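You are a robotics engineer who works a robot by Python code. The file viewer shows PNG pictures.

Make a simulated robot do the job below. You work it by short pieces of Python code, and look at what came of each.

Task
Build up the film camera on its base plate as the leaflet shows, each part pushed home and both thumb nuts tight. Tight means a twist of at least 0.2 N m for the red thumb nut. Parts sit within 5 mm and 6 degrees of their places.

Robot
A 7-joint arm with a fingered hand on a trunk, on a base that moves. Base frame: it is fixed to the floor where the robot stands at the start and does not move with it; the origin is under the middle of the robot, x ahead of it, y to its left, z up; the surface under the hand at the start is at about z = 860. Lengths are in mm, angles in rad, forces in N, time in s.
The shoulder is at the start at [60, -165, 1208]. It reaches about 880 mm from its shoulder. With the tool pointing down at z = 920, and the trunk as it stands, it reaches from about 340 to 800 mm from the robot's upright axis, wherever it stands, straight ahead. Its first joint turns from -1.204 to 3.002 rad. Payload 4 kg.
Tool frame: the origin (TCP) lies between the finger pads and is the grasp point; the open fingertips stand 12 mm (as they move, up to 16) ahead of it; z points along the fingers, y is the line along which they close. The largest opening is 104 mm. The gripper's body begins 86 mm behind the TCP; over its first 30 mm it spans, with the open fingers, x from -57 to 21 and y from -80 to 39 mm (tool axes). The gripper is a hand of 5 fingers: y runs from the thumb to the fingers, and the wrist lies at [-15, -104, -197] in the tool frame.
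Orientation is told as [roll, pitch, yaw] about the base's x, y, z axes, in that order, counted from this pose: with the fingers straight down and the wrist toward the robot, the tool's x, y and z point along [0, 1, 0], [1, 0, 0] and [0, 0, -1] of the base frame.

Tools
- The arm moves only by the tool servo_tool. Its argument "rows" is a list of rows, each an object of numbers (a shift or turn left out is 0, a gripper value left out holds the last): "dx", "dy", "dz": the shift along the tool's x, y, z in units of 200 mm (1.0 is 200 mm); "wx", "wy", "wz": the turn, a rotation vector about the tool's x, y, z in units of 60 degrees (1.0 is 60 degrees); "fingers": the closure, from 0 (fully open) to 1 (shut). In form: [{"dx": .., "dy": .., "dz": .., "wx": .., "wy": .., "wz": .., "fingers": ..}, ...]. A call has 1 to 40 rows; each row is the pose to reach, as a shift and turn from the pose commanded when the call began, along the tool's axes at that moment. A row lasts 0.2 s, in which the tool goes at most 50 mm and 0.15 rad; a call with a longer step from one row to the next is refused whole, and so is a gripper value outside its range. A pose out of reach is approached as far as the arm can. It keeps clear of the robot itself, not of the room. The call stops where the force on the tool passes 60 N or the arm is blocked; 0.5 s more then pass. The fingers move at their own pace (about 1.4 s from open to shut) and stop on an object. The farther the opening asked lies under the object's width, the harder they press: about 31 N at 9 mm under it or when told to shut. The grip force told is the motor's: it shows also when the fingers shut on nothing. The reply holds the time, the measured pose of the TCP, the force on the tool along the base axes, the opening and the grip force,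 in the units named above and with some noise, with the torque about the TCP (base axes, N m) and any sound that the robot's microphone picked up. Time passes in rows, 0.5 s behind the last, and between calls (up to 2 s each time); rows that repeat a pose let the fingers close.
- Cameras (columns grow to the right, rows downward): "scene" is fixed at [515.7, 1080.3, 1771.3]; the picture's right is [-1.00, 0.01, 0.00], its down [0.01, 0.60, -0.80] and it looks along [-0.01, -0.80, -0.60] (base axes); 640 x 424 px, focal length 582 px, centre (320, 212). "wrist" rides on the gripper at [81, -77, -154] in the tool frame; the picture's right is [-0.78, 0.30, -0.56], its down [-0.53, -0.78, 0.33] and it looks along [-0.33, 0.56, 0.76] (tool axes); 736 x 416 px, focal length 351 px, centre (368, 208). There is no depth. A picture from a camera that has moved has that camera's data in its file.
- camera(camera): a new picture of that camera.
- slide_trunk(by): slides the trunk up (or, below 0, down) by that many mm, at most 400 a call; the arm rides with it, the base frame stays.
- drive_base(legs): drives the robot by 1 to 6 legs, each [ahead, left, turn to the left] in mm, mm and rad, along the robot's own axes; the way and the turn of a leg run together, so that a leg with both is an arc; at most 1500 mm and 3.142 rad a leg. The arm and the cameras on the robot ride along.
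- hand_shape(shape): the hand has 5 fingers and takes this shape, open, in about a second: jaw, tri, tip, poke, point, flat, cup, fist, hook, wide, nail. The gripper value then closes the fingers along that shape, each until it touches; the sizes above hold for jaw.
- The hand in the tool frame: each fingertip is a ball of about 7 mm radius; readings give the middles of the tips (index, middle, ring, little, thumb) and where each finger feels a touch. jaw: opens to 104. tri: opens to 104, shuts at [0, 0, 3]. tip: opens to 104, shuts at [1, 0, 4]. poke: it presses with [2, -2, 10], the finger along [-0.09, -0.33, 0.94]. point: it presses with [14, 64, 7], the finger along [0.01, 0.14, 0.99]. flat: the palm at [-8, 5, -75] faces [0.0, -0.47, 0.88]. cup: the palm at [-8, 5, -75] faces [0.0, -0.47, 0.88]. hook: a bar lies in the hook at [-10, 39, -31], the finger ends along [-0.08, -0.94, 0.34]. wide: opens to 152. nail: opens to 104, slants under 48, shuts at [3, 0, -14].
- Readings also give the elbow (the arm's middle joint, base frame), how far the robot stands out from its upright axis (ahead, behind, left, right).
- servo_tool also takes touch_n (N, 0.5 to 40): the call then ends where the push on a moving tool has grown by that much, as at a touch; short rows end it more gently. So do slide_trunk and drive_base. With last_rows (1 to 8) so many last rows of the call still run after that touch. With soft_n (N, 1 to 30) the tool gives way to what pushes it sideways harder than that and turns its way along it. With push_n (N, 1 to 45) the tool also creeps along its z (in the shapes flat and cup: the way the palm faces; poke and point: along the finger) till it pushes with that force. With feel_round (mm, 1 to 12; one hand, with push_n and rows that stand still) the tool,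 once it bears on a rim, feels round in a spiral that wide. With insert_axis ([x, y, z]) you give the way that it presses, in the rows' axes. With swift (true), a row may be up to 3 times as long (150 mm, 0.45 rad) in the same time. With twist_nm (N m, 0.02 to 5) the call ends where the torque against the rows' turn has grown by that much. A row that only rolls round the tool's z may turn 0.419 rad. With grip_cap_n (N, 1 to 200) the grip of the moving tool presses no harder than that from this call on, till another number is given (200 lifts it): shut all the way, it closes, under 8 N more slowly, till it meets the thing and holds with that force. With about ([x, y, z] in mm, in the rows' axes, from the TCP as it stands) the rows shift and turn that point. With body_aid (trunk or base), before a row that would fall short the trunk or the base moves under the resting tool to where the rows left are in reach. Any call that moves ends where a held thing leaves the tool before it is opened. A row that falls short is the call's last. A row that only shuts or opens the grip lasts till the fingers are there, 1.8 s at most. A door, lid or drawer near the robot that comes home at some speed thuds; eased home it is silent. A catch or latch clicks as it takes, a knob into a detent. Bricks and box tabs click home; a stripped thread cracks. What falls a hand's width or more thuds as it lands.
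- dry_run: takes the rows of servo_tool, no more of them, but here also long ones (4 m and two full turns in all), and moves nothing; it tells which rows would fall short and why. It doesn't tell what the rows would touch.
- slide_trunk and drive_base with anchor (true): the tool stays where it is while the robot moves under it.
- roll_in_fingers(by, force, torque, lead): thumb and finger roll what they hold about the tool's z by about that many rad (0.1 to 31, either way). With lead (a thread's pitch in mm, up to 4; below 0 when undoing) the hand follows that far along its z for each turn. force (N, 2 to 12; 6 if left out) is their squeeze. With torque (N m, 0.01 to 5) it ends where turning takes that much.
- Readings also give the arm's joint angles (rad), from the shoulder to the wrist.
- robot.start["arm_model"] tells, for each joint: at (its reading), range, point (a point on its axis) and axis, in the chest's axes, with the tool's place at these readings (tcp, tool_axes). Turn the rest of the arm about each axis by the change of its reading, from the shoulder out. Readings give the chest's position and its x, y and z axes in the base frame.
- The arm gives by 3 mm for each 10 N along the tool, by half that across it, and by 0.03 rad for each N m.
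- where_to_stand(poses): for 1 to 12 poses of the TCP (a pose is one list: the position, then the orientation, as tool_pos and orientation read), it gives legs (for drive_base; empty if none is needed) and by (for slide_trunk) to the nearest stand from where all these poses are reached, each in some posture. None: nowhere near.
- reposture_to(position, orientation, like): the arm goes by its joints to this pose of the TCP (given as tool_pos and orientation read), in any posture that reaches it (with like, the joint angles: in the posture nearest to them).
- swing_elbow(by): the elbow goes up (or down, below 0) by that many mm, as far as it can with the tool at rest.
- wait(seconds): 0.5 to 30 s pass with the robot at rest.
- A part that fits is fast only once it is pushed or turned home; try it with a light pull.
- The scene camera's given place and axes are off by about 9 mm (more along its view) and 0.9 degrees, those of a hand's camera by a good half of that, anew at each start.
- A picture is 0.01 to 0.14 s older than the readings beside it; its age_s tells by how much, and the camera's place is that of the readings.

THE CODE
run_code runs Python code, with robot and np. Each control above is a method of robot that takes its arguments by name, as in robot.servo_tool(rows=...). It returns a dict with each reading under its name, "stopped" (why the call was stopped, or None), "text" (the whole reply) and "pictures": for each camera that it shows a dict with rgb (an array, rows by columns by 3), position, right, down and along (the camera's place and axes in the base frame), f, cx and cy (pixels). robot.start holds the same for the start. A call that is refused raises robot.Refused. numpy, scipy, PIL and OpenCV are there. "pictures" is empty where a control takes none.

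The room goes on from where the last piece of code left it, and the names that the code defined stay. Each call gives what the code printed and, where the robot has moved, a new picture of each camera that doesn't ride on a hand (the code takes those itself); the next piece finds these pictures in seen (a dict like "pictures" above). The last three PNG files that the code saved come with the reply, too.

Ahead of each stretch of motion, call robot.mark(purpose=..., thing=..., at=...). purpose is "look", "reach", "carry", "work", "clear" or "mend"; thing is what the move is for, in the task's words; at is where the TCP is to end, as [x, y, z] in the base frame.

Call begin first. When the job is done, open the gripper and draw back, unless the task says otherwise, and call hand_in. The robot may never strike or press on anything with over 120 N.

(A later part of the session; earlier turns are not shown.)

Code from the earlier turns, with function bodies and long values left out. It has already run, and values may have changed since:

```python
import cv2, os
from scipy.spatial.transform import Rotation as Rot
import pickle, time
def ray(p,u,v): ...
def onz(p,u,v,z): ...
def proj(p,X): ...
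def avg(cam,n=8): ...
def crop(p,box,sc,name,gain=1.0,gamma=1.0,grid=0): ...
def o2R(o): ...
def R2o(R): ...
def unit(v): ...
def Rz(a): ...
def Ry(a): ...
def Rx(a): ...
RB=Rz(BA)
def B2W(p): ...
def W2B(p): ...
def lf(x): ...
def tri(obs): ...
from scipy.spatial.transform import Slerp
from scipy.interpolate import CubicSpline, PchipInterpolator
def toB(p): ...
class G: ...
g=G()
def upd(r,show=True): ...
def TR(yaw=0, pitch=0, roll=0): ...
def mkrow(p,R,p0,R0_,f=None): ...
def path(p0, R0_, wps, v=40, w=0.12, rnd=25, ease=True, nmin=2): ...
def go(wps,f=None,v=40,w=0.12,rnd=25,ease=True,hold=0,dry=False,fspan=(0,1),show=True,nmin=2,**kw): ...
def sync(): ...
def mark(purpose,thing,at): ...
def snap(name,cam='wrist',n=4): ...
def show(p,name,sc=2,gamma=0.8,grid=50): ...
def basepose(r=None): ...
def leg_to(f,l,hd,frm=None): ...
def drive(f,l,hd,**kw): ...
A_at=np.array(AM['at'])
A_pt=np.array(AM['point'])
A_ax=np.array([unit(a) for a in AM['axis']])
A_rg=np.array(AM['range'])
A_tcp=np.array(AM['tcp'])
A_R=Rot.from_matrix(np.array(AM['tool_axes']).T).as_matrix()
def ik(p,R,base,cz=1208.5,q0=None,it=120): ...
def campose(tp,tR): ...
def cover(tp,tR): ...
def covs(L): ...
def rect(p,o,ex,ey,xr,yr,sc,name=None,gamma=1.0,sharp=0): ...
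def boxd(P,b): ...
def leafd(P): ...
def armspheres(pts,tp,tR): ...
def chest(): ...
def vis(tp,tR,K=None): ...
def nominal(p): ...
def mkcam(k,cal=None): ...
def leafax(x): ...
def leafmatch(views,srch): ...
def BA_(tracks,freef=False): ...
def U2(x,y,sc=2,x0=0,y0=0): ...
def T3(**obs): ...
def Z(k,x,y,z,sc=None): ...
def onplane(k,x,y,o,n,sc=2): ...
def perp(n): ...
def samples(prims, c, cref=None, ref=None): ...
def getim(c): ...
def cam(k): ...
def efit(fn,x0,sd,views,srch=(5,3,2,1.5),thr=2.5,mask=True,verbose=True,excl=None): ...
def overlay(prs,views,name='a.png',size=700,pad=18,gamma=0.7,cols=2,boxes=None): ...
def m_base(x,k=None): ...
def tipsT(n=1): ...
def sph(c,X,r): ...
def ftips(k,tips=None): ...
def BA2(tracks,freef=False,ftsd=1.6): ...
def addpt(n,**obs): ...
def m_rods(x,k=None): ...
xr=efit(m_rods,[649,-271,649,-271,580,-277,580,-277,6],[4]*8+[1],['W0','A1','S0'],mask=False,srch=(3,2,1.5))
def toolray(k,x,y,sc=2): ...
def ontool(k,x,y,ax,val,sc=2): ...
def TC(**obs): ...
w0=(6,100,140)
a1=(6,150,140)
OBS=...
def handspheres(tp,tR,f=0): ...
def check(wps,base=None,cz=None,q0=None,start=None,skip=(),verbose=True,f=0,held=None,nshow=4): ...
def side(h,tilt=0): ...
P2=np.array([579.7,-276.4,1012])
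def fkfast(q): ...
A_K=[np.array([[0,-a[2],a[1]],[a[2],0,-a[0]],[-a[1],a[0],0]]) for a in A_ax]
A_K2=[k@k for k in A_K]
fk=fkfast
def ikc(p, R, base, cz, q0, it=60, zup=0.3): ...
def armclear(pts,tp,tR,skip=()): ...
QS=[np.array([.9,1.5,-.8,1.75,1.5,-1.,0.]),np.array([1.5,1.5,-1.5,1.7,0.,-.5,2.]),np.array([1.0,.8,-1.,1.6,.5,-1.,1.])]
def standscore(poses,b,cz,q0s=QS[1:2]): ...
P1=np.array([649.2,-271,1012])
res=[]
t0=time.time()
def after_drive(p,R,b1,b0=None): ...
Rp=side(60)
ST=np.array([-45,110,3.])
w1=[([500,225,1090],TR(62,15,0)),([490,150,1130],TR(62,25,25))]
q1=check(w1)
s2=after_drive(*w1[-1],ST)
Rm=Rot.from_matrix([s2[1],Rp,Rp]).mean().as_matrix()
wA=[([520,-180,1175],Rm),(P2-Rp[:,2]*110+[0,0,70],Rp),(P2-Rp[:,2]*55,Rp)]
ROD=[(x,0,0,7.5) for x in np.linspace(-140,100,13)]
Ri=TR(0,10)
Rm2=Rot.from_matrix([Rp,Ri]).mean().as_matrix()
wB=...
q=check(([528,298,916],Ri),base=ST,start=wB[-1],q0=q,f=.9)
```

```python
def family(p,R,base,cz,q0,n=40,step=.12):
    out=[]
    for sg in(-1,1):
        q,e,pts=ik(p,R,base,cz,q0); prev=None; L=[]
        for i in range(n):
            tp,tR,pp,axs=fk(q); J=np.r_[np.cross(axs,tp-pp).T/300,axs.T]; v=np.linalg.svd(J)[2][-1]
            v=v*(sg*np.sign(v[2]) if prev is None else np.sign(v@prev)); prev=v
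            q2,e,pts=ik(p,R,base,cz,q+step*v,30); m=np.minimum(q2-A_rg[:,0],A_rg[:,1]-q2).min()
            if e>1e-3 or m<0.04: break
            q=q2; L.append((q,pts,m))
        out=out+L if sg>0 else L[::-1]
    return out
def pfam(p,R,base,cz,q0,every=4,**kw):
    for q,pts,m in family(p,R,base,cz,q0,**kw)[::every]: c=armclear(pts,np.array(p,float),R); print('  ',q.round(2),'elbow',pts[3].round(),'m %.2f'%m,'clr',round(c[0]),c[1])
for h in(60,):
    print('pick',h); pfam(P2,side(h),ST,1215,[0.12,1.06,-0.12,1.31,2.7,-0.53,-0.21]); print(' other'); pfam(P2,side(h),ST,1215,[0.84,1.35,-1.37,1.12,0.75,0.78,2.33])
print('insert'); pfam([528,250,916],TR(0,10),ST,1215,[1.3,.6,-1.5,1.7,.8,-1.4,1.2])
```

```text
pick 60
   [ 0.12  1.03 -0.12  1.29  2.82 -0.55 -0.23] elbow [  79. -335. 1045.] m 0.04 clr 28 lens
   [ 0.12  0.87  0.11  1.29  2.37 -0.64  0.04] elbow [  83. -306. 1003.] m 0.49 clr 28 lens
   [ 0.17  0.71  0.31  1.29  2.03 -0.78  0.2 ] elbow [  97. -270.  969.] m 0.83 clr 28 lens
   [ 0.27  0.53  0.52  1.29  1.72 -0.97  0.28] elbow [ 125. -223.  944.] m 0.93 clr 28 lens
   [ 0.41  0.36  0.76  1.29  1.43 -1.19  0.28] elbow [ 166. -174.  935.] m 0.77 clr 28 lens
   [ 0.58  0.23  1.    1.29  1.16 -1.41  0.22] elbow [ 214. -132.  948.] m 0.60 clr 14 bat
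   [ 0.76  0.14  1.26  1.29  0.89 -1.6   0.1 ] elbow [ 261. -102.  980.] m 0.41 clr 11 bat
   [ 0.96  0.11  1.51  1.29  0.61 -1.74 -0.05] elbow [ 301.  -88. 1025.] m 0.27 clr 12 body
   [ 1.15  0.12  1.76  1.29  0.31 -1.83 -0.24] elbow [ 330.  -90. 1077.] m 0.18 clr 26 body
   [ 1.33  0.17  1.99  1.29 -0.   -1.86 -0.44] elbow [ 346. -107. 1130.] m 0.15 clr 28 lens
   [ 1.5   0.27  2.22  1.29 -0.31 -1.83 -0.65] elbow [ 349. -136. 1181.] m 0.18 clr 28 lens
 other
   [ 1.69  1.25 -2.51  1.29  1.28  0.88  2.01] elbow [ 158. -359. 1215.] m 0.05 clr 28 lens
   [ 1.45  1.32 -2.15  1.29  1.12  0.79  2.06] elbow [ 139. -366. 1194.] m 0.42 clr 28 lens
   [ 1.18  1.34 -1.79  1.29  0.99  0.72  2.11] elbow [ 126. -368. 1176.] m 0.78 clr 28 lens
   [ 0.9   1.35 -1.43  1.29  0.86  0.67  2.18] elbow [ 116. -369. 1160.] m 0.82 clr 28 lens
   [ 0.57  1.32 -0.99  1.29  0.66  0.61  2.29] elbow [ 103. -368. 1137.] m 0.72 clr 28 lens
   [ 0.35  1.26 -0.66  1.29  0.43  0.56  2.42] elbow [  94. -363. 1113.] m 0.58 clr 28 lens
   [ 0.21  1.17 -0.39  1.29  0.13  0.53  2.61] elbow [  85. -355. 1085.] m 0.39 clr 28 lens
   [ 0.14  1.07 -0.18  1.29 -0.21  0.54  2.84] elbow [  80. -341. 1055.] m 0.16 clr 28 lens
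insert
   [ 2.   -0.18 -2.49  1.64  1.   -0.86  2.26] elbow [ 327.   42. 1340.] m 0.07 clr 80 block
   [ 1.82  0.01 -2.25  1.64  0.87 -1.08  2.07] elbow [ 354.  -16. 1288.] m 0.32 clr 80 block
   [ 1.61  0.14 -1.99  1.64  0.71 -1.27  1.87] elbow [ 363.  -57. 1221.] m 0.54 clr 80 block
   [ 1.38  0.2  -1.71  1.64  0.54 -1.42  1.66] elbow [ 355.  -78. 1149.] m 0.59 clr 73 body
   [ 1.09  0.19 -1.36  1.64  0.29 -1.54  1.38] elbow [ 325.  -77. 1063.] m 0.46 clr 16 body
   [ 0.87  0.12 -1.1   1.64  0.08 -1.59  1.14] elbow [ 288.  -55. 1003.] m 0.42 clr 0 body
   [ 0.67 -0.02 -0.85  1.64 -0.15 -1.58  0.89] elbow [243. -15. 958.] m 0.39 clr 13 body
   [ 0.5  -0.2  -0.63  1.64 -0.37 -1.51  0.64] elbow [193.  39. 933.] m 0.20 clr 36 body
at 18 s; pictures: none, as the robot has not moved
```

```python
def fkB(q,b,cz):
    tp,tR,pts,_=fk(q); Rb=Rz(b[2]); o=np.array([b[0],b[1],cz]); return Rb@tp+o,Rb@tR,pts@Rb.T+o
def checkj(q0,q1,base=None,cz=None,f=0,held=None,skip=(),nshow=4):
    b=basepose() if base is None else base; cz=chest()[2] if cz is None else cz; best={}; T=[]
    for t in np.linspace(0,1,30):
        tp,tR,pts=fkB(q0+(q1-q0)*t,b,cz); T.append(tp); grp=dict(arm=armspheres(pts,tp,tR),hand=handspheres(tp,tR,f))
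        if held is not None: h=np.array(held,float); grp['held']=np.c_[h[:,:3]@tR.T+tp,h[:,3]]
        for gn,S in grp.items():
            for k,bx in list(OBS.items())+[('leaflet',None)]:
                if k in skip or (gn,k) in skip: continue
                d=(leafd(S[:,:3]) if bx is None else boxd(S[:,:3],bx))-S[:,3]; i=d.argmin()
                if (gn,k) not in best or d[i]<best[gn,k][0]: best[gn,k]=(round(d[i]),int(i),round(float(t),2))
    print('joint path',np.array(T)[[0,7,15,22,29]].round().tolist(),'dq',(q1-q0).round(2))
    for gn in grp: print('   ',gn,[(k[1],)+v for v,k in sorted([(v,k) for k,v in best.items() if k[0]==gn])[:nshow]])
def repost(p,R,q):
    r=upd(robot.reposture_to(position=[float(x) for x in B2W(p)],orientation=[float(x) for x in R2o(RB@R)],like=[float(x) for x in q]))
    if r['stopped']: sync()
    else: g.cp=np.array(p,float);g.cR=R.copy()
    print('q',g.q.round(2),'elbow',W2B(r['elbow']).round()); return r
w1=[([500,225,1090],TR(62,15,0)),([470,190,1150],TR(62,25,10))]
q1=check(w1,verbose=False); print(q1.round(2))
Ppre=P2-Rp[:,2]*105+[0,0,75]
qp,e,_=ik(Ppre,Rp,ST,1215,[1.2,1.5,-1.7,1.4,0.95,0.7,2.1]); print(qp.round(2),e)
checkj(q1,qp,ST,1215)
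q=check([(P2-Rp[:,2]*55,Rp),(P2,Rp)],base=ST,start=(Ppre,Rp),q0=qp,f=.45,skip=('rod2',))
wB=[(P2+[0,0,45],Rp),(P2+[-30,-5,170],Rp)]
q=check(wB,base=ST,start=(P2,Rp),q0=q,f=.9,held=ROD,skip=('rod2','rack'))
qi,e,_=ik([520,195,1090],Ri,ST,1215,[1.7,.5,-2,1.7,.8,-1.3,1.9]); print(qi.round(2),e)
checkj(q,qi,ST,1215,f=.9,held=ROD,skip=('rod2',))
q=check([([528,205,916],Ri),([528,298,916],Ri)],base=ST,start=([520,195,1090],Ri),q0=qi,f=.9)
```

```text
[ 1.57  0.99 -1.31  2.14  1.29 -0.76  0.65]
[ 1.24  1.55 -1.71  1.24  0.63  0.8   2.5 ] 1.2378462864131378e-06
joint path [[461.0, 133.0, 1163.0], [568.0, 49.0, 1164.0], [627.0, -103.0, 1145.0], [606.0, -245.0, 1117.0], [527.0, -367.0, 1087.0]] dq [-0.33  0.56 -0.4  -0.9  -0.65  1.56  1.85]
    arm [('rod2', -3, 22, 0.66), ('rod1', 63, 22, 0.62), ('filt', 96, 22, 0.69), ('lens', 100, 16, 0.72)]
    hand [('rod2', -17, 49, 0.66), ('rod1', -8, 41, 0.69), ('leaf2_3', 45, 39, 0.86), ('leaf2_2', 63, 39, 0.9)]
ik err 0.000 margin (0.49, 7) q [ 1.15  1.37 -1.72  1.31  0.94  0.68  2.15] elbow [ 119. -371. 1165.]
    arm [('lens', 28, 22, 0.88), ('cups', 30, 16, 0.62), ('bat', 64, 16, 0.88), ('table', 75, 16, 0.62)]
    hand [('filt', 16, 52, 0.88), ('rod1', 24, 0, 0.88), ('leaf2_1', 38, 44, 0.88), ('lens', 41, 58, 0.88)]
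ik err 0.000 margin (0.16, 7) q [ 1.45  1.62 -1.56  1.59  0.29  0.4   2.84] elbow [  42. -386. 1204.]
    arm [('lens', 34, 22, 0.0), ('cups', 41, 16, 0.0), ('bat', 70, 16, 0.0), ('table', 86, 16, 0.0)]
    hand [('filt', 27, 26, 0.0), ('rod1', 41, 0, 0.0), ('leaf2_1', 49, 44, 0.0), ('lens', 53, 58, 0.0)]
    held [('table', 15, 0, 0.0), ('filt', 21, 0, 0.11), ('rod1', 54, 0, 0.0), ('lens', 64, 0, 0.44)]
[ 1.94  0.36 -1.83  1.85  1.03 -1.36  1.66] 9.855429615384222e-07
joint path [[550.0, -281.0, 1195.0], [639.0, -148.0, 1189.0], [662.0, 24.0, 1164.0], [610.0, 144.0, 1125.0], [520.0, 195.0, 1090.0]] dq [ 0.49 -1.27 -0.27  0.26  0.74 -1.75 -1.18]
    arm [('rod1', 82, 22, 0.24), ('filt', 153, 22, 0.21), ('body', 164, 22, 0.9), ('lens', 165, 16, 0.14)]
    hand [('rod1', 37, 44, 0.17), ('matte', 108, 39, 0.52), ('body', 121, 26, 1.0), ('wall', 122, 0, 0.45)]
    held [('matte', 37, 0, 0.41), ('rod1', 45, 0, 0.1), ('filt', 54, 0, 0.17), ('body', 97, 0, 0.93)]
ik err 0.000 margin (0.41, 2) q [ 1.62  0.01 -1.95  1.52  0.78 -1.29  1.84] elbow [ 361.  -13. 1211.]
    arm [('block', 48, 22, 0.92), ('body', 49, 22, 0.54), ('plate', 105, 22, 0.69), ('ant1', 110, 22, 0.92)]
    hand [('block', 12, 57, 0.92), ('plate', 31, 52, 0.92), ('table', 43, 52, 0.92), ('body', 62, 50, 0.54)]
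at 18 s; pictures: none, as the robot has not moved
```

```python
w1=[([500,225,1090],TR(62,15,0)),([440,190,1215],TR(62,25,10))]
q1=check(w1); print(q1.round(2))
for Ppre in ([500,-375,1190],[470,-385,1170]):
    qp,e,_=ik(Ppre,Rp,ST,1215,[1.4,1.6,-1.7,1.5,0.6,0.6,2.5]); print(qp.round(2),e)
    checkj(q1,qp,ST,1215)
    q=check([(P2-Rp[:,2]*75+[0,0,20],Rp),(P2-Rp[:,2]*40,Rp),(P2,Rp)],base=ST,start=(Ppre,Rp),q0=qp,f=.45,skip=('rod2',))
pfam([500,-375,1190],Rp,ST,1215,[1.4,1.6,-1.7,1.5,0.6,0.6,2.5],every=3)
```

```text
ik err 0.000 margin (0.35, 4) q [ 1.7   0.95 -1.23  2.16  1.4  -0.9   0.72] elbow [ 413. -290. 1239.]
    arm [('body', 82, 22, 0.0), ('rod2', 83, 6, 0.0), ('filt', 140, 6, 0.0), ('lens', 140, 6, 0.0)]
    hand [('block', 38, 0, 0.0), ('body', 70, 52, 0.15), ('leaflet', 81, 39, 0.0), ('plate', 86, 52, 0.0)]
[ 1.7   0.95 -1.23  2.16  1.4  -0.9   0.72]
[ 1.41  1.71 -1.57  1.38  0.24  0.7   2.91] 3.3140635073760894e-06
joint path [[433.0, 143.0, 1228.0], [555.0, 48.0, 1269.0], [612.0, -119.0, 1280.0], [584.0, -259.0, 1250.0], [500.0, -375.0, 1190.0]] dq [-0.3   0.76 -0.34 -0.78 -1.16  1.59  2.19]
    arm [('rod2', 98, 22, 0.69), ('rod1', 141, 22, 0.69), ('leaf2_4', 194, 22, 0.72), ('lens', 206, 16, 0.76)]
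    hand [('rod2', 102, 39, 0.86), ('rod1', 105, 39, 0.79), ('leaf2_4', 115, 39, 0.83), ('wall', 133, 26, 0.52)]
ik err 0.000 margin (0.08, 7) q [ 1.28  1.36 -1.88  1.31  1.    0.71  2.12] elbow [ 123. -370. 1172.]
    arm [('lens', 28, 22, 0.92), ('cups', 30, 16, 0.83), ('bat', 64, 16, 0.92), ('table', 75, 16, 0.83)]
    hand [('filt', 16, 52, 0.92), ('rod1', 24, 0, 0.92), ('leaf2_1', 38, 44, 0.92), ('lens', 41, 58, 0.92)]
[ 1.39  1.78 -1.63  1.41  0.33  0.75  2.81] 1.493078698074928e-06
joint path [[433.0, 143.0, 1228.0], [552.0, 45.0, 1260.0], [605.0, -127.0, 1261.0], [568.0, -270.0, 1227.0], [470.0, -385.0, 1170.0]] dq [-0.32  0.83 -0.4  -0.75 -1.07  1.65  2.09]
    arm [('rod2', 89, 22, 0.69), ('rod1', 136, 22, 0.62), ('lens', 194, 16, 0.72), ('leaf2_4', 196, 22, 0.69)]
    hand [('rod2', 88, 39, 0.79), ('rod1', 91, 39, 0.72), ('leaf2_4', 115, 39, 0.79), ('leaf2_3', 139, 39, 0.86)]
ik err 0.000 margin (0.18, 7) q [ 1.29  1.36 -1.89  1.31  1.    0.71  2.12] elbow [ 124. -370. 1173.]
    arm [('lens', 28, 22, 0.92), ('cups', 30, 16, 0.83), ('bat', 64, 16, 0.92), ('table', 75, 16, 0.83)]
    hand [('filt', 16, 52, 0.92), ('rod1', 24, 0, 0.92), ('leaf2_1', 38, 44, 0.92), ('lens', 41, 58, 0.92)]
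   [ 1.58  1.71 -1.71  1.38  0.18  0.69  2.95] elbow [  11. -387. 1214.] m 0.05 clr 198 rod2
   [ 1.23  1.71 -1.42  1.38  0.3   0.7   2.87] elbow [  14. -387. 1230.] m 0.14 clr 198 rod2
   [ 0.96  1.72 -1.21  1.38  0.4   0.72  2.8 ] elbow [  16. -386. 1242.] m 0.20 clr 198 rod2
   [ 0.7   1.75 -1.01  1.38  0.51  0.74  2.73] elbow [  21. -385. 1257.] m 0.27 clr 198 rod2
   [ 0.43  1.79 -0.83  1.38  0.65  0.78  2.65] elbow [  28. -382. 1275.] m 0.35 clr 198 rod2
   [ 0.18  1.85 -0.7   1.38  0.82  0.84  2.56] elbow [  40. -376. 1300.] m 0.45 clr 198 rod2
   [-0.05  1.94 -0.63  1.38  1.03  0.94  2.46] elbow [  60. -365. 1329.] m 0.54 clr 198 rod2
   [-0.25  2.06 -0.63  1.38  1.24  1.08  2.38] elbow [  91. -348. 1358.] m 0.51 clr 198 rod2
   [-0.44  2.19 -0.68  1.38  1.46  1.25  2.34] elbow [ 131. -325. 1379.] m 0.38 clr 198 rod2
   [-0.62  2.32 -0.76  1.38  1.67  1.43  2.34] elbow [ 175. -297. 1389.] m 0.25 clr 198 rod2
   [-0.79  2.44 -0.85  1.38  1.87  1.6   2.38] elbow [ 220. -267. 1383.] m 0.13 clr 198 rod2
at 18 s; pictures: none, as the robot has not moved
```

```python
mark('reach','rod',P2)
go(w1,f=0.42,v=46,w=.14)
drive(*ST)
Ppre=np.array([470,-385,1165.]); b=basepose(); cz=chest()[2]
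qp,e,_=ik(Ppre,Rp,b,cz,[1.2,1.78,-1.5,1.41,0.4,0.75,2.75]); print(g.q.round(2),qp.round(2),e,chest()); checkj(g.q,qp)
repost(Ppre,Rp,qp)
p=snap('R0',n=6); show(p,'a.png')
```

```text
t 20.4 p [ 440.3  189.8 1214.7] rpy [ 10.  -24.8  62.1] F [-0.1  0.7 -0.3] T [ 0.02 -0.   -0.02] open 60.0 grip 0.1 | stop: None
    joints allow a turn about the tool's z of: [3.142, -3.491] | stops so far: 1
t 22.3 p [ 431.2  142.7 1215.4] rpy [  9.9 -24.8  42.2] F [ 0.2  0.2 -0.4] T [0.01 0.   0.  ] open 59.9 grip 0.2 | stop: None
    stops so far: 1
base [-46.6 117.    2.4]
[ 1.7   0.93 -1.23  2.17  1.37 -0.92  0.74] [ 1.2   1.75 -1.46  1.38  0.38  0.78  2.79] 6.089996130424313e-06 [ -43.7610273   112.41517909 1204.9       ]
joint path [[427.0, 152.0, 1215.0], [549.0, 56.0, 1245.0], [606.0, -120.0, 1241.0], [569.0, -269.0, 1209.0], [470.0, -385.0, 1165.0]] dq [-0.51  0.82 -0.23 -0.8  -1.    1.69  2.05]
    arm [('rod2', 72, 22, 0.66), ('rod1', 123, 22, 0.62), ('lens', 174, 16, 0.69), ('filt', 185, 22, 0.66)]
    hand [('rod2', 67, 48, 0.69), ('rod1', 70, 39, 0.72), ('leaf2_4', 107, 39, 0.79), ('leaf2_3', 126, 39, 0.83)]
t 25.8 p [ 469.2 -385.3 1164.7] rpy [ 90.    0.2 -29.9] F [-0.2 -0.3  0.3] T [0.02 0.01 0.01] open 60.3 grip 0.1 | stop: None
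    stops so far: 1
q [ 1.02  1.8  -1.31  1.45  0.44  0.75  2.76] elbow [ -10. -383. 1231.]
at 26 s; pictures: scene, a.png
```

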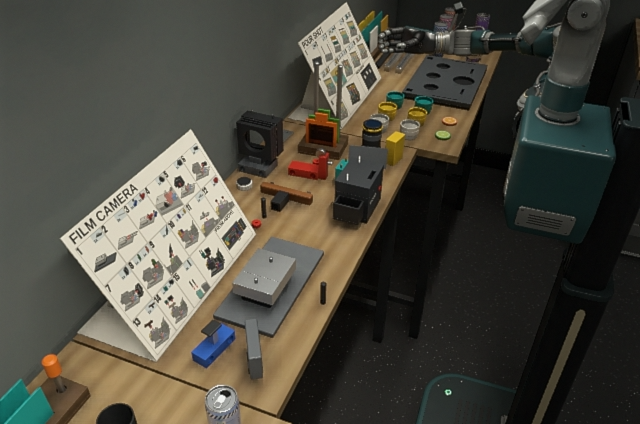

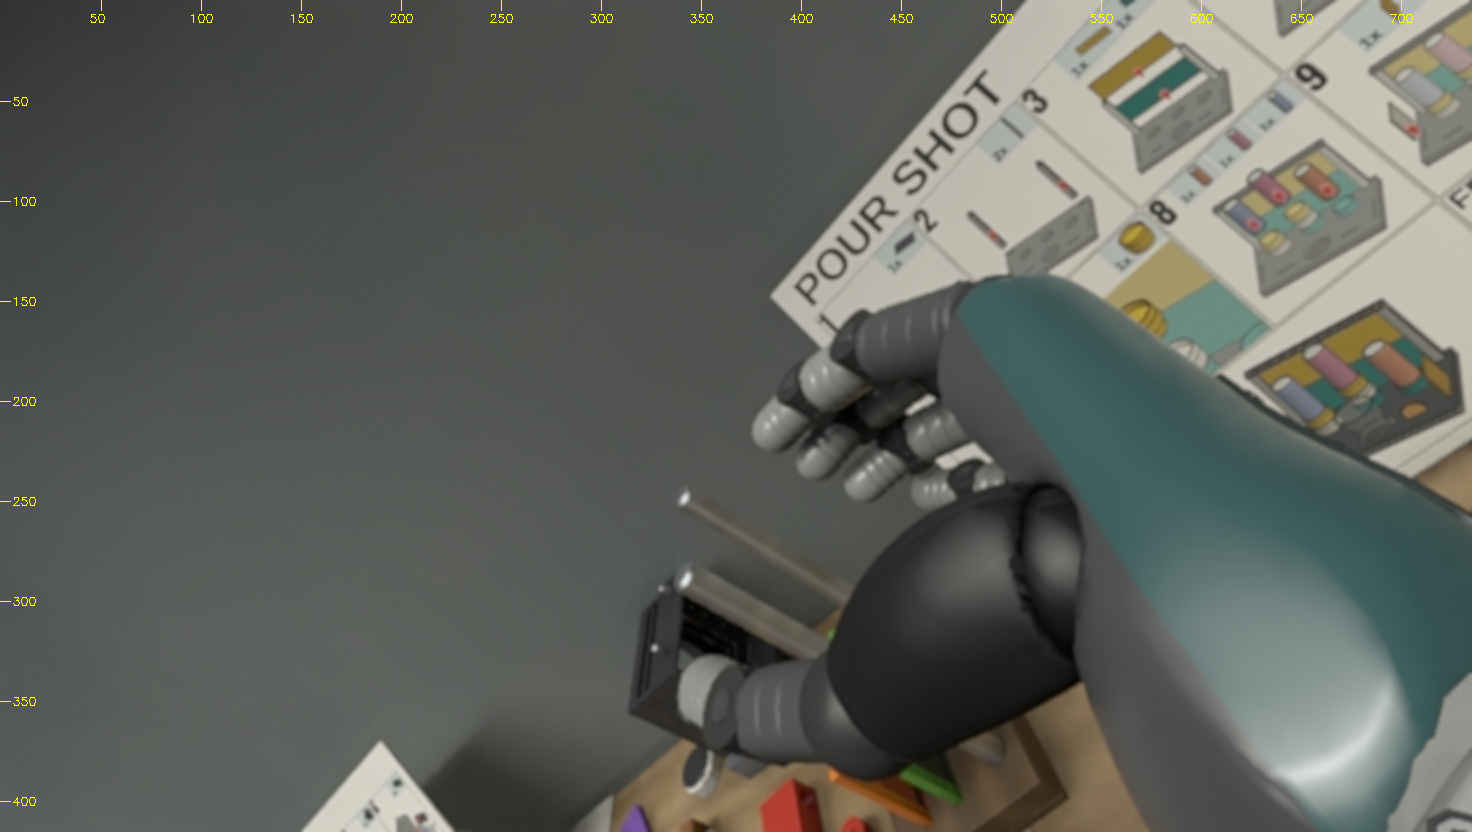

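```python
c=cam('R0')
o,ex,ey=leafax(g.leaf)
for n,X in dict(r1=[648.1,-270.7,1118],r2=[579.9,-276.9,1117],pin=[710.6,-99.5,1019.2],pin2=[774.3,-101.3,1020.1],knob=[736,37.8,878.6],leaf=o+427*ex+302*ey).items(): print(n,((proj(c,X)+.5)*2).round(1))
overlay(m_rods(xr,'W0')+[sph(c,np.array(X),3) for X in([710.6,-99.5,1019.2],[774.3,-101.3,1020.1])]+[sph(c,c['tp']+c['tR']@t,7) for t in tipsT()],['R0'],size=1100,boxes={'R0':(300,180,520,400)})
print(tipsT())
```

```text
r1 [679.8 497.1]
r2 [682.3 576.3]
pin [655.7 647.7]
pin2 [661.7 587.5]
knob [694.5 766.4]
leaf [381.5 730.9]
[[  5.9  36.5   4. ]
 [-11.5  36.6   4.1]
 [-26.6  37.8   0.1]
 [-43.4  40.  -12.1]
 [  0.2 -37.8   3. ]]
at 26 s; pictures: a.png
```

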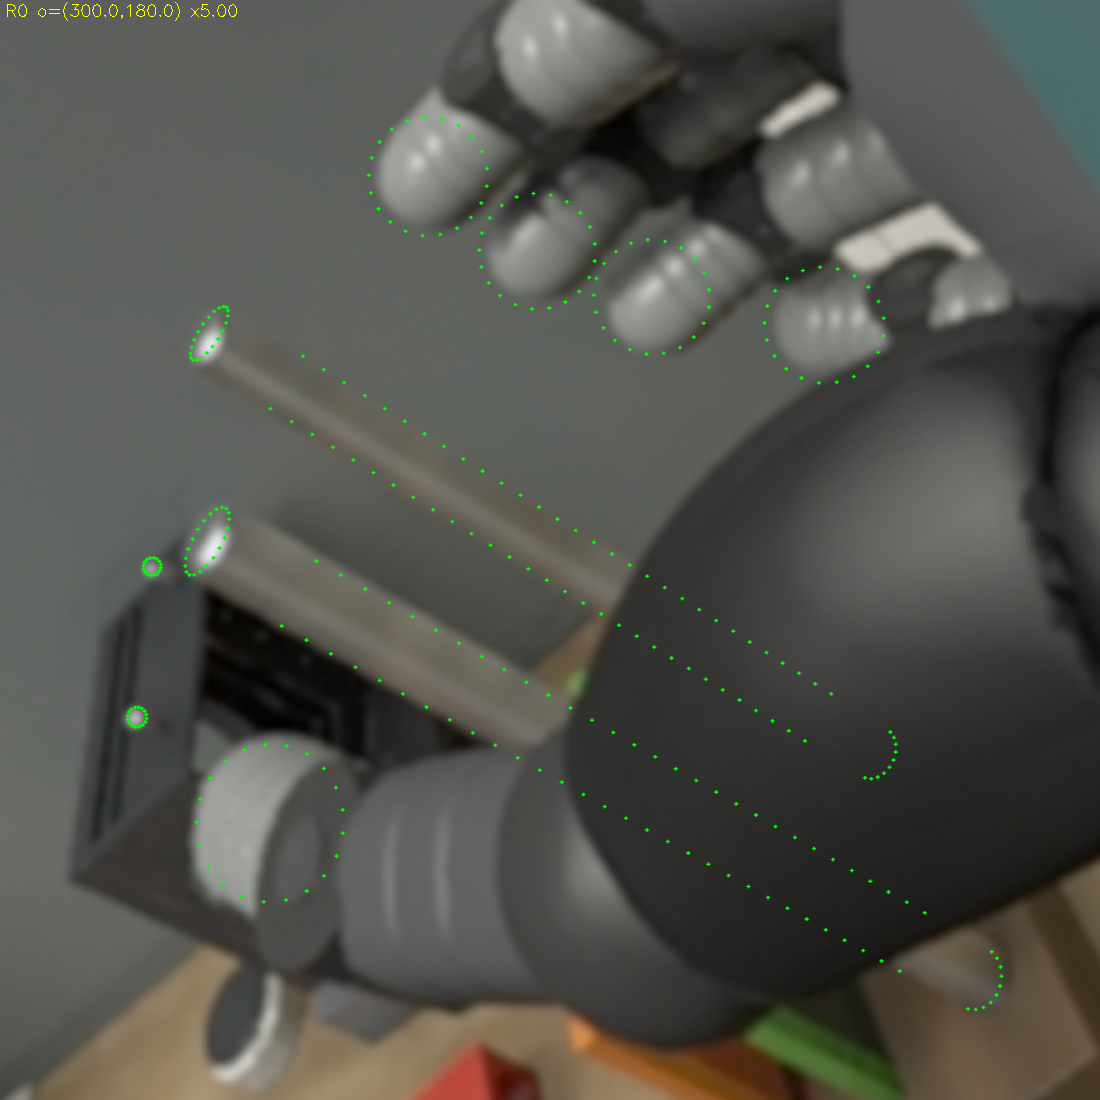

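```python
def grip(f,n=1,**kw):
    r=upd(robot.servo_tool(rows=[dict(fingers=float(f))]*n,**kw)); g.f=f
    if r['stopped'] or kw.get('push_n') or kw.get('soft_n'): sync()
    return r
G2=np.array([579.7,-276.4,1011])-Rp[:,2]*2
w=[(G2-Rp[:,2]*80+[0,0,22],Rp),(G2-Rp[:,2]*40,Rp),(G2,Rp)]
check(w,f=.5,skip=('rod2',))
go(w,f=0.55,v=38)
p=snap('R1',n=4)
overlay(m_rods(xr,'W0')+[sph(cam('R1'),g.p+g.R@t,7) for t in tipsT()],['R1'],'b.png',size=900,boxes={'R1':(150,60,520,416)})
print(g.R.T@(np.array([579.7,-276.4,1011])-g.p), g.q)
```

```text
ik err 0.000 margin (0.25, 7) q [ 0.95  1.35 -1.45  1.28  0.8   0.65  2.24] elbow [ 109. -364. 1148.]
    arm [('cups', 29, 16, 0.83), ('lens', 29, 22, 0.92), ('bat', 65, 16, 0.92), ('table', 74, 16, 0.83)]
    hand [('filt', 16, 52, 0.92), ('rod1', 27, 0, 0.92), ('leaf2_1', 38, 44, 0.83), ('lens', 40, 57, 0.83)]
t 27.8 p [ 577.9 -278.8 1011.8] rpy [ 90.    0.2 -29.9] F [ 0.  -0.1  0.3] T [0.01 0.01 0.02] open 47.1 grip 0.1 | stop: None
    joints allow a turn about the tool's z of: [0.349, -1.222] | stops so far: 1
[-0.79927558  0.33436268  2.97839277] [ 0.918  1.379 -1.401  1.344  0.824  0.618  2.204]
at 28 s; pictures: scene, b.png
```

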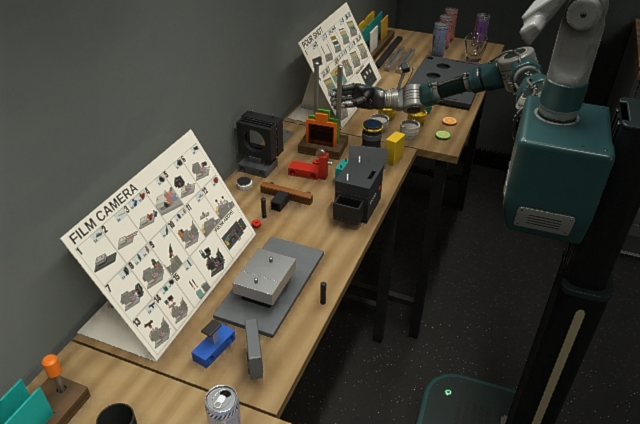

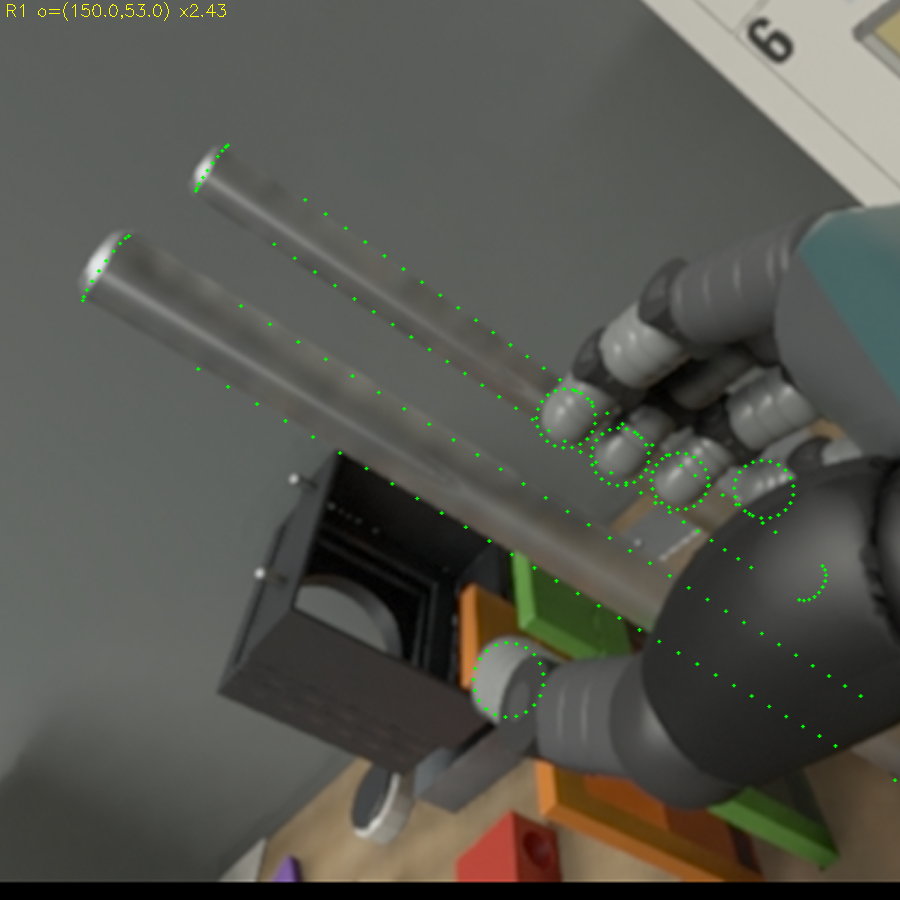

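```python
r=grip(1.0); print(r['text'])
p=snap('R2',n=4)
overlay(m_rods(xr,'W0')+[sph(cam('R2'),g.p+g.R@t,7) for t in tipsT()],['R2'],'b.png',size=900,boxes={'R2':(150,60,520,416)})
```

```text
t 30.1 p [ 578.2 -280.  1011.5] rpy [ 89.8   0.  -30.1] F [ 1.2 -0.1  0.5] T [-0.1  -0.13 -0.02] open 4.7 grip 31.0 | stop: None
    mean force: [0.04, -0.4, 0.16] | touch: [[6.5, 4.9, 4.0], [-10.3, 5.0, 4.0], [-27.8, 4.7, 1.8], -, [0.8, -10.3, 2.0]] | joints allow a turn about the tool's z of: [0.349, -1.222] | stops so far: 1
t: 30.1
tool_pos: [426.2, -480.7, 1011.5]
orientation: [1.568, 0.0, -0.919]
force: [1.1, -0.6, 0.5]
mean force: [0.04, -0.4, 0.16]
ft_torque: [-0.14, -0.08, -0.02]
opening: 4.7
grasp_force: 31.0
shape: jaw
fingertips: [[6.7, 8.7, 4.2], [-10.5, 11.0, 4.1], [-28.3, 9.0, 0.9], [-43.3, 4.3, -11.5], [-0.1, -13.6, 2.1]]
touch: [[6.5, 4.9, 4.0], [-10.3, 5.0, 4.0], [-27.8, 4.7, 1.8], -, [0.8, -10.3, 2.0]]
joint angles: [0.918, 1.379, -1.4, 1.342, 0.824, 0.62, 2.199]
elbow: [-49.7, -385.5, 1152.4]
joints allow a turn about the tool's z of: [0.349, -1.222]
trunk travel left (down, up): [-693.0, 217.0]
robot x, y, heading: [1.9, 126.3, -0.355]
stands out: [635.0, 240.0, 240.0, 593.0]
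chest position: [2.1, 118.2, 1198.1]
chest axes: [[0.9394, -0.3429, -0.0019], [0.343, 0.9393, 0.0045], [0.0003, -0.0049, 1.0]]
stops so far: 1
at 30 s; pictures: scene, b.png
```

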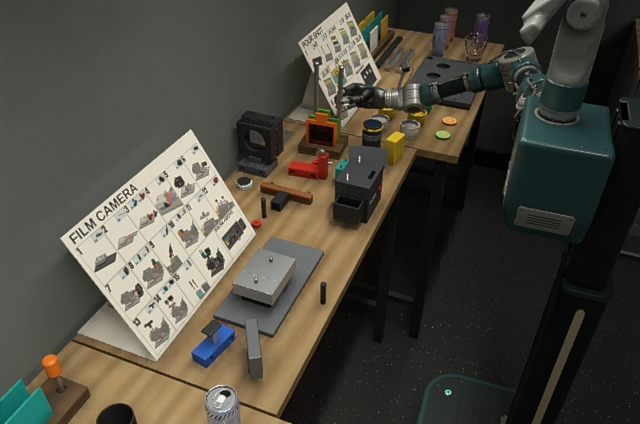

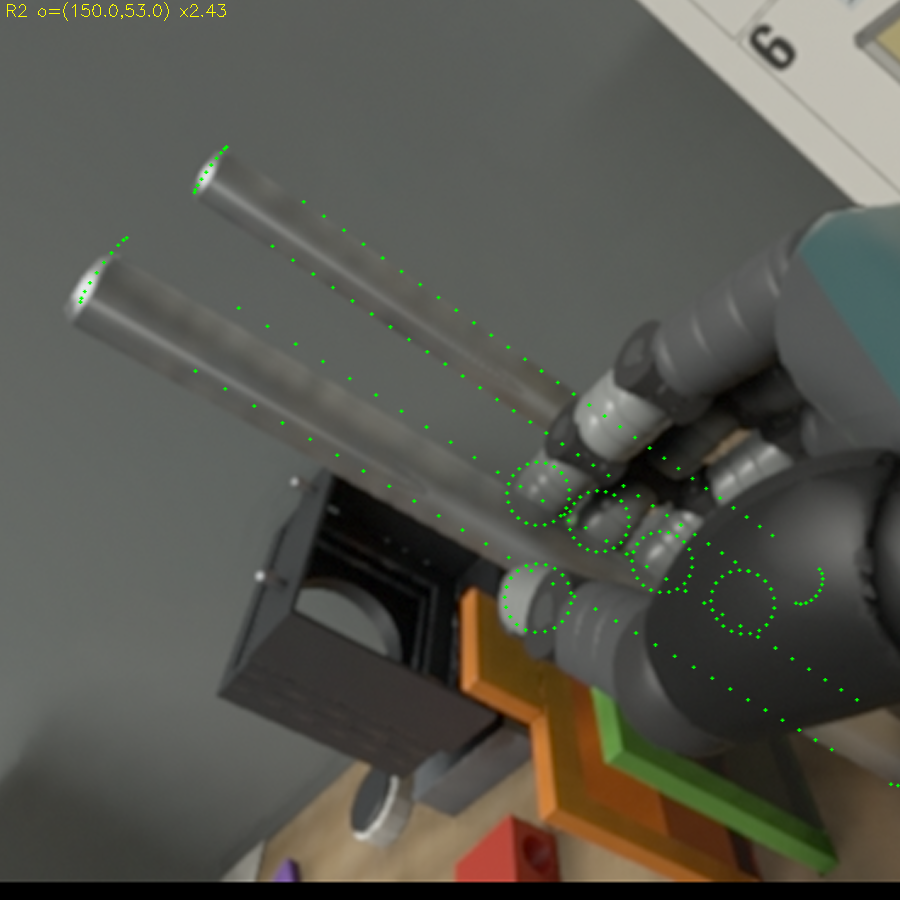

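```python
mark('carry','rod',[528,298,916])
w=[(G2+[0,0,50],Rp),(G2+[-22,-8,165],Rp)]
go(w,v=36,rnd=12)
print(g.last['touch'],g.last['fingertips'],g.q)
p=snap('R3',n=4); s=snap('R3s','scene',8)
show(p,'a.png'); crop(s,(280,0,420,140),7,'b.png')
```

```text
t 32.0 p [ 556.1 -286.8 1178.7] rpy [ 90.    0.3 -30. ] F [ 0.   0.7 -0.8] T [-0.05  0.02  0.05] open 4.1 grip 31.6 | stop: None
    touch: [[7.2, 6.0, 3.5], [-11.1, 4.1, 4.4], [-26.4, 0.8, 1.3], -, [1.6, -9.1, 3.3]] | joints allow a turn about the tool's z of: [0.0, 0.0] | stops so far: 1
[[7.2, 6.0, 3.5], [-11.1, 4.1, 4.4], [-26.4, 0.8, 1.3], None, [1.6, -9.1, 3.3]] [[6.4, 10.5, 4.8], [-11.2, 7.9, 4.5], [-27.1, 6.7, -1.0], [-42.7, 3.7, -11.6], [2.1, -13.6, 2.4]] [ 1.15   1.602 -1.257  1.578  0.265  0.393  2.866]
at 32 s; pictures: scene, a.png, b.png
```

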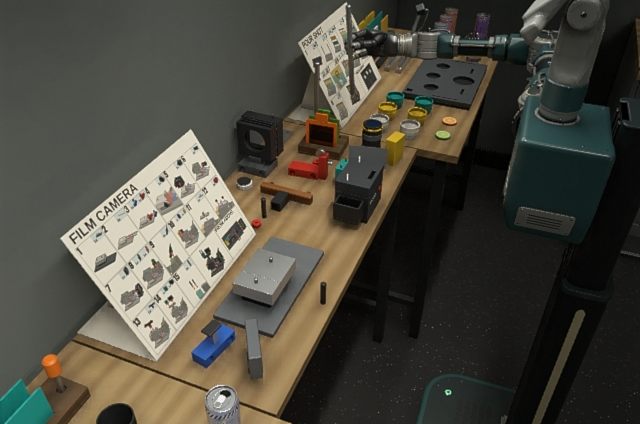

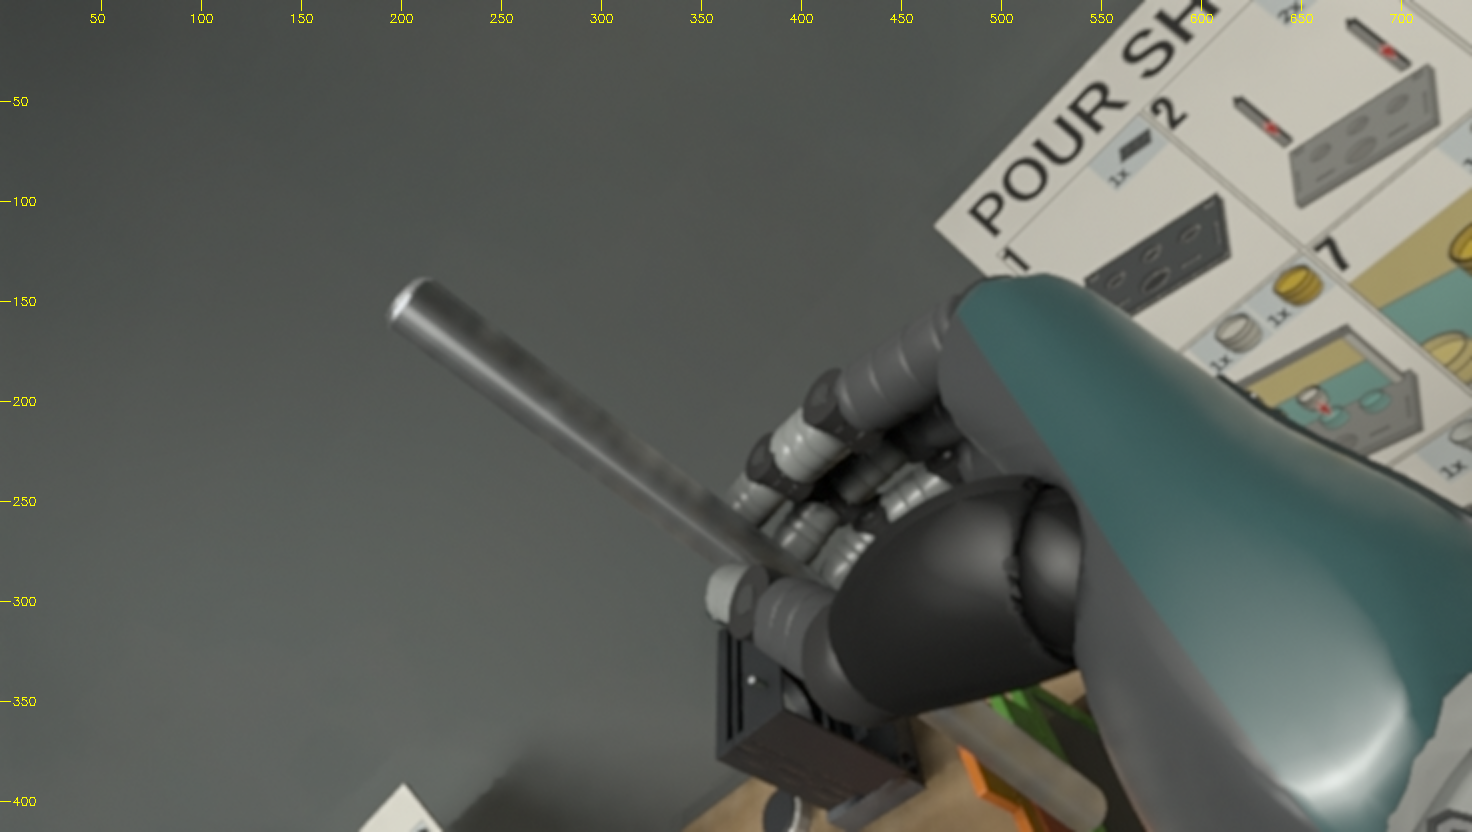

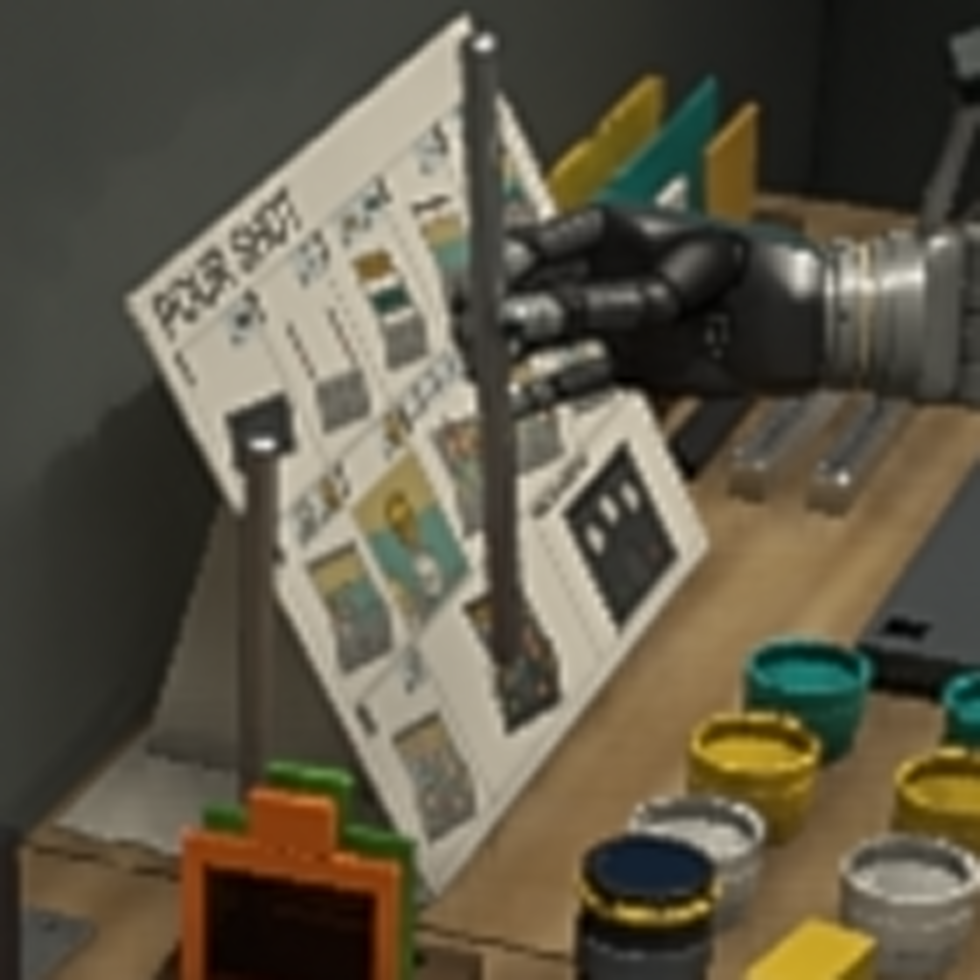

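```python
def toolpose(k): c=cam(k); return c['tp'],c['tR']
def rodT(x): d=unit([1,x[2],x[3]]); o=np.array([0,x[0],x[1]]); return o,d
def m_rodin(kw):
    tp,tR=toolpose(kw)
    def fn(x,k=None):
        o,d=rodT(x); P=lambda s:tp+tR@(o+d*s)
        if k==kw: return [('sil',P(12),P(x[4]-1),x[5]),('circ',P(x[4]-2),tR@d,x[5])][:1]
        return [('sil',P(20),P(x[4]),x[5]),('sil',P(x[4]-250),P(-50),x[5])]
    return fn
fn=m_rodin('R3'); NOM=np.zeros((416,736),np.uint8)
xi=efit(fn,[-2,3,.13,.03,106,7.3],[1.5,1.5,.05,.05,0,.2],['R3','R3s'],mask=False,srch=(8,5,3,2))
tp,tR=toolpose('R3'); o,d=rodT(xi)
overlay(lambda k:fn(xi,k)+[('circ',tp+tR@(o+d*106),tR@d,5.5),('circ',tp+tR@(o-d*144),tR@d,7.3)],['R3','R3s'])
ROD=[(*(o+d*s),7.5) for s in np.linspace(-140,100,13)]
Ri=TR(0,10); b=basepose();cz=chest()[2]
def align(Rnom,dT,dW):
    a=Rnom@dT; ax=np.cross(a,dW); return Rot.from_rotvec(unit(ax)*np.arcsin(min(1,np.linalg.norm(ax)))).as_matrix()@Rnom
Ri2=align(Ri,d,[0,1,0]); print(np.degrees(R2o(Ri2)))
qi,e,_=ik([520,195,1060],Ri2,b,cz,[1.8,.5,-2,1.7,.9,-1.3,1.8]); print(qi.round(2),e)
checkj(g.q,qi,f=.9,held=ROD,skip=('rod2',))
```

```text
fit [-2.8, 2.45, 0.11, 0.02, 106.0, 7.31] 
 +- [0.37, 0.41, 0.01, 0.01, 0.0, 0.11] {'R3': 54, 'R3s': 115} rms 0.41
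[-0.11628517 -9.99351344  6.48369618]
[ 1.94  0.4  -1.88  1.88  1.   -1.22  1.59] 5.381670752510419e-07
joint path [[550.0, -277.0, 1183.0], [632.0, -145.0, 1161.0], [651.0, 36.0, 1133.0], [598.0, 158.0, 1095.0], [520.0, 195.0, 1060.0]] dq [ 0.79 -1.21 -0.62  0.3   0.74 -1.62 -1.28]
    arm [('rod1', 75, 22, 0.24), ('filt', 122, 22, 0.28), ('body', 132, 16, 0.48), ('lens', 135, 16, 0.21)]
    hand [('rod1', 27, 44, 0.17), ('matte', 82, 39, 0.48), ('body', 101, 52, 1.0), ('leaflet', 113, 0, 0.76)]
    held [('filt', 31, 0, 0.14), ('matte', 52, 1, 0.41), ('rod1', 62, 5, 0.1), ('red', 68, 0, 0.41)]
at 32 s; pictures: a.png
```

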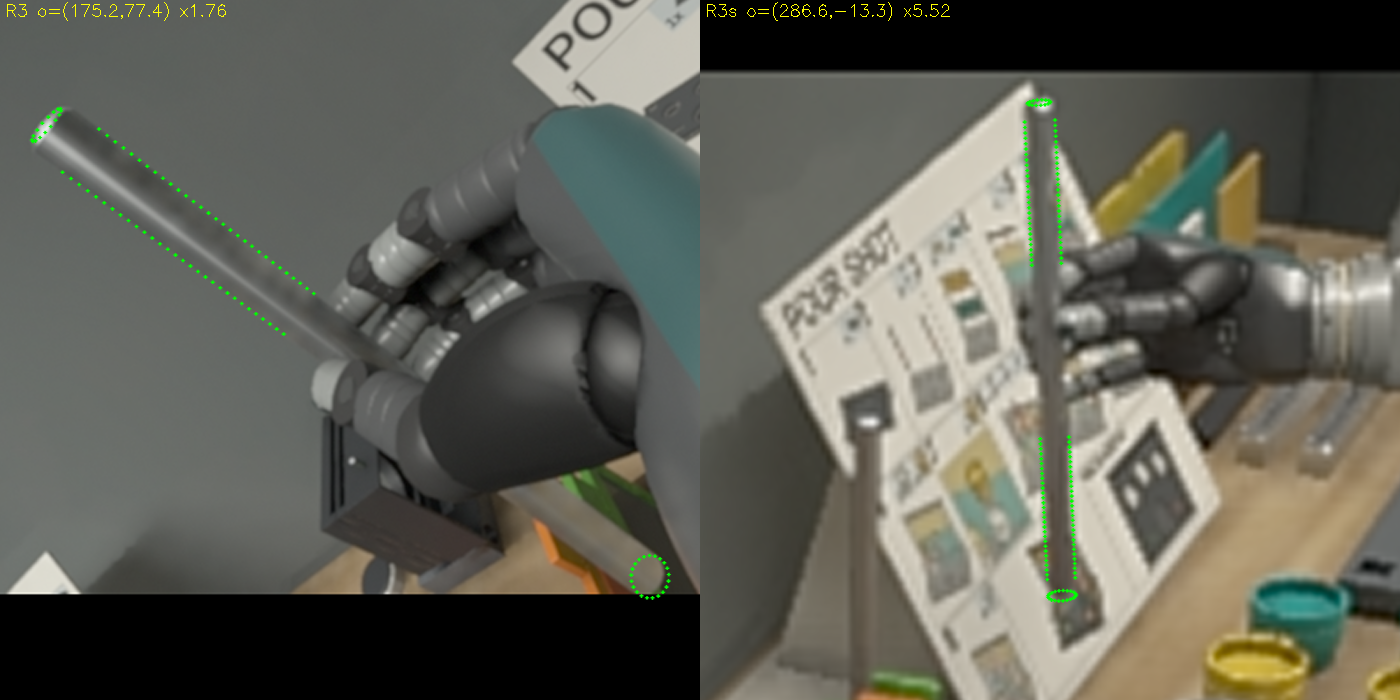

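```python
Ph=np.array([505,195,1105.])
qi,e,_=ik(Ph,Ri2,b,cz,[1.8,.5,-2,1.7,.9,-1.3,1.8]); print(qi.round(2),e)
checkj(g.q,qi,f=.9,held=ROD,skip=('rod2',))
repost(Ph,Ri2,qi); print(g.last.get('touch'))
p=snap('R4',n=4); s=snap('R4s','scene',8); show(p,'a.png')
```

```text
[ 2.02  0.41 -1.82  1.9   1.1  -1.27  1.55] 1.7552242876748219e-06
joint path [[550.0, -277.0, 1183.0], [632.0, -147.0, 1180.0], [649.0, 35.0, 1169.0], [592.0, 160.0, 1139.0], [505.0, 195.0, 1105.0]] dq [ 0.87 -1.19 -0.56  0.33  0.84 -1.67 -1.32]
    arm [('rod1', 80, 22, 0.24), ('filt', 137, 22, 0.21), ('lens', 144, 16, 0.17), ('body', 156, 16, 0.45)]
    hand [('rod1', 32, 44, 0.17), ('matte', 113, 39, 0.48), ('leaf2_3', 127, 48, 0.1), ('body', 128, 52, 1.0)]
    held [('filt', 42, 0, 0.14), ('matte', 54, 0, 0.38), ('rod1', 62, 4, 0.1), ('lens', 83, 0, 0.0)]
Traceback (most recent call last):
  File "code36", line 5, in <module>
    repost(Ph,Ri2,qi); print(g.last.get('touch'))
    ~~~~~~^^^^^^^^^^^
  File "code28", line 17, in repost
    r=upd(robot.reposture_to(position=[float(x) for x in B2W(p)],orientation=[float(x) for x in R2o(RB@R)],like=[float(x) for x in q]))
          ~~~~~~~~~~~~~~~~~~^^^^^^^^^^^^^^^^^^^^^^^^^^^^^^^^^^^^^^^^^^^^^^^^^^^^^^^^^^^^^^^^^^^^^^^^^^^^^^^^^^^^^^^^^^^^^^^^^^^^^^^^^^
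Refused: it found no way there; nothing moved
at 32 s; pictures: scene
```

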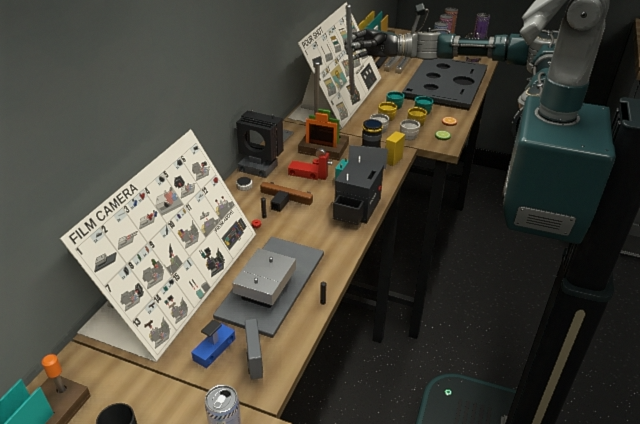

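```python
def jrows(qs,base=None,cz=None,end=None,v=42,w=0.125,dq=0.13):
    b=basepose() if base is None else base; cz=chest()[2] if cz is None else cz
    Q=np.array([g.q]+list(qs)); ts=np.linspace(0,1,200)
    u=np.r_[0,np.cumsum(np.abs(np.diff(Q,axis=0)).max(1))]; u/=u[-1]
    qq=PchipInterpolator(u,Q)(ts) if len(Q)>2 else Q[0]+np.outer(ts,Q[1]-Q[0])
    F=[fkB(q,b,cz) for q in qq]; P=np.array([a[0] for a in F]); Rs=Rot.from_matrix([a[1] for a in F])
    e0=g.cp-P[0]; r0=(Rot.from_matrix(g.cR)*Rs[0].inv()).as_rotvec(); e1=e0*0; r1=r0*0
    if end is not None: e1=np.array(end[0])-P[-1]; r1=(Rot.from_matrix(end[1])*Rs[-1].inv()).as_rotvec()
    P=P+np.outer(1-ts,e0)+np.outer(ts,e1); Rs=Rot.from_rotvec(np.outer(1-ts,r0)+np.outer(ts,r1))*Rs
    c=np.r_[0,np.cumsum(np.maximum.reduce([np.linalg.norm(np.diff(P,axis=0),axis=1)/v,(Rs[:-1].inv()*Rs[1:]).magnitude()/w,np.abs(np.diff(qq,axis=0)).max(1)/dq]))]
    n=int(np.ceil(c[-1])); s=np.linspace(0,c[-1],n+1)[1:]; sl=Slerp(c,Rs)
    return [(np.array([np.interp(x,c,P[:,k]) for k in range(3)]),sl(min(x,c[-1])).as_matrix()) for x in s]
wj=jrows([qi],end=(Ph,Ri2)); print(len(wj))
go(wj,dry=True,v=45,w=.135,rnd=5)
q=check(wj,f=.9,held=ROD,skip=('rod2',))
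```

```text
19
19 rows: every row is in reach
fingertips at the last pose, as now bent (base frame): [[553.0, -10.0, 1102.0], [546.0, -27.0, 1102.0], [539.0, -42.0, 1107.0], [531.0, -56.0, 1118.0], [529.0, -8.0, 1101.0]]
ik err 0.000 margin (0.1, 3) q [ 2.56  0.06 -2.46  1.9   1.41 -0.63  1.8 ] elbow [ 218.  -39. 1475.]
    arm [('rod1', 72, 22, 0.19), ('filt', 131, 22, 0.16), ('lens', 139, 16, 0.13), ('body', 153, 16, 0.35)]
    hand [('rod1', 24, 44, 0.13), ('matte', 108, 39, 0.35), ('leaf2_3', 116, 48, 0.1), ('leaf2_4', 122, 48, 0.1)]
    held [('filt', 36, 0, 0.1), ('matte', 49, 0, 0.32), ('rod1', 53, 4, 0.06), ('lens', 84, 0, 0.0)]
at 32 s; pictures: scene
```

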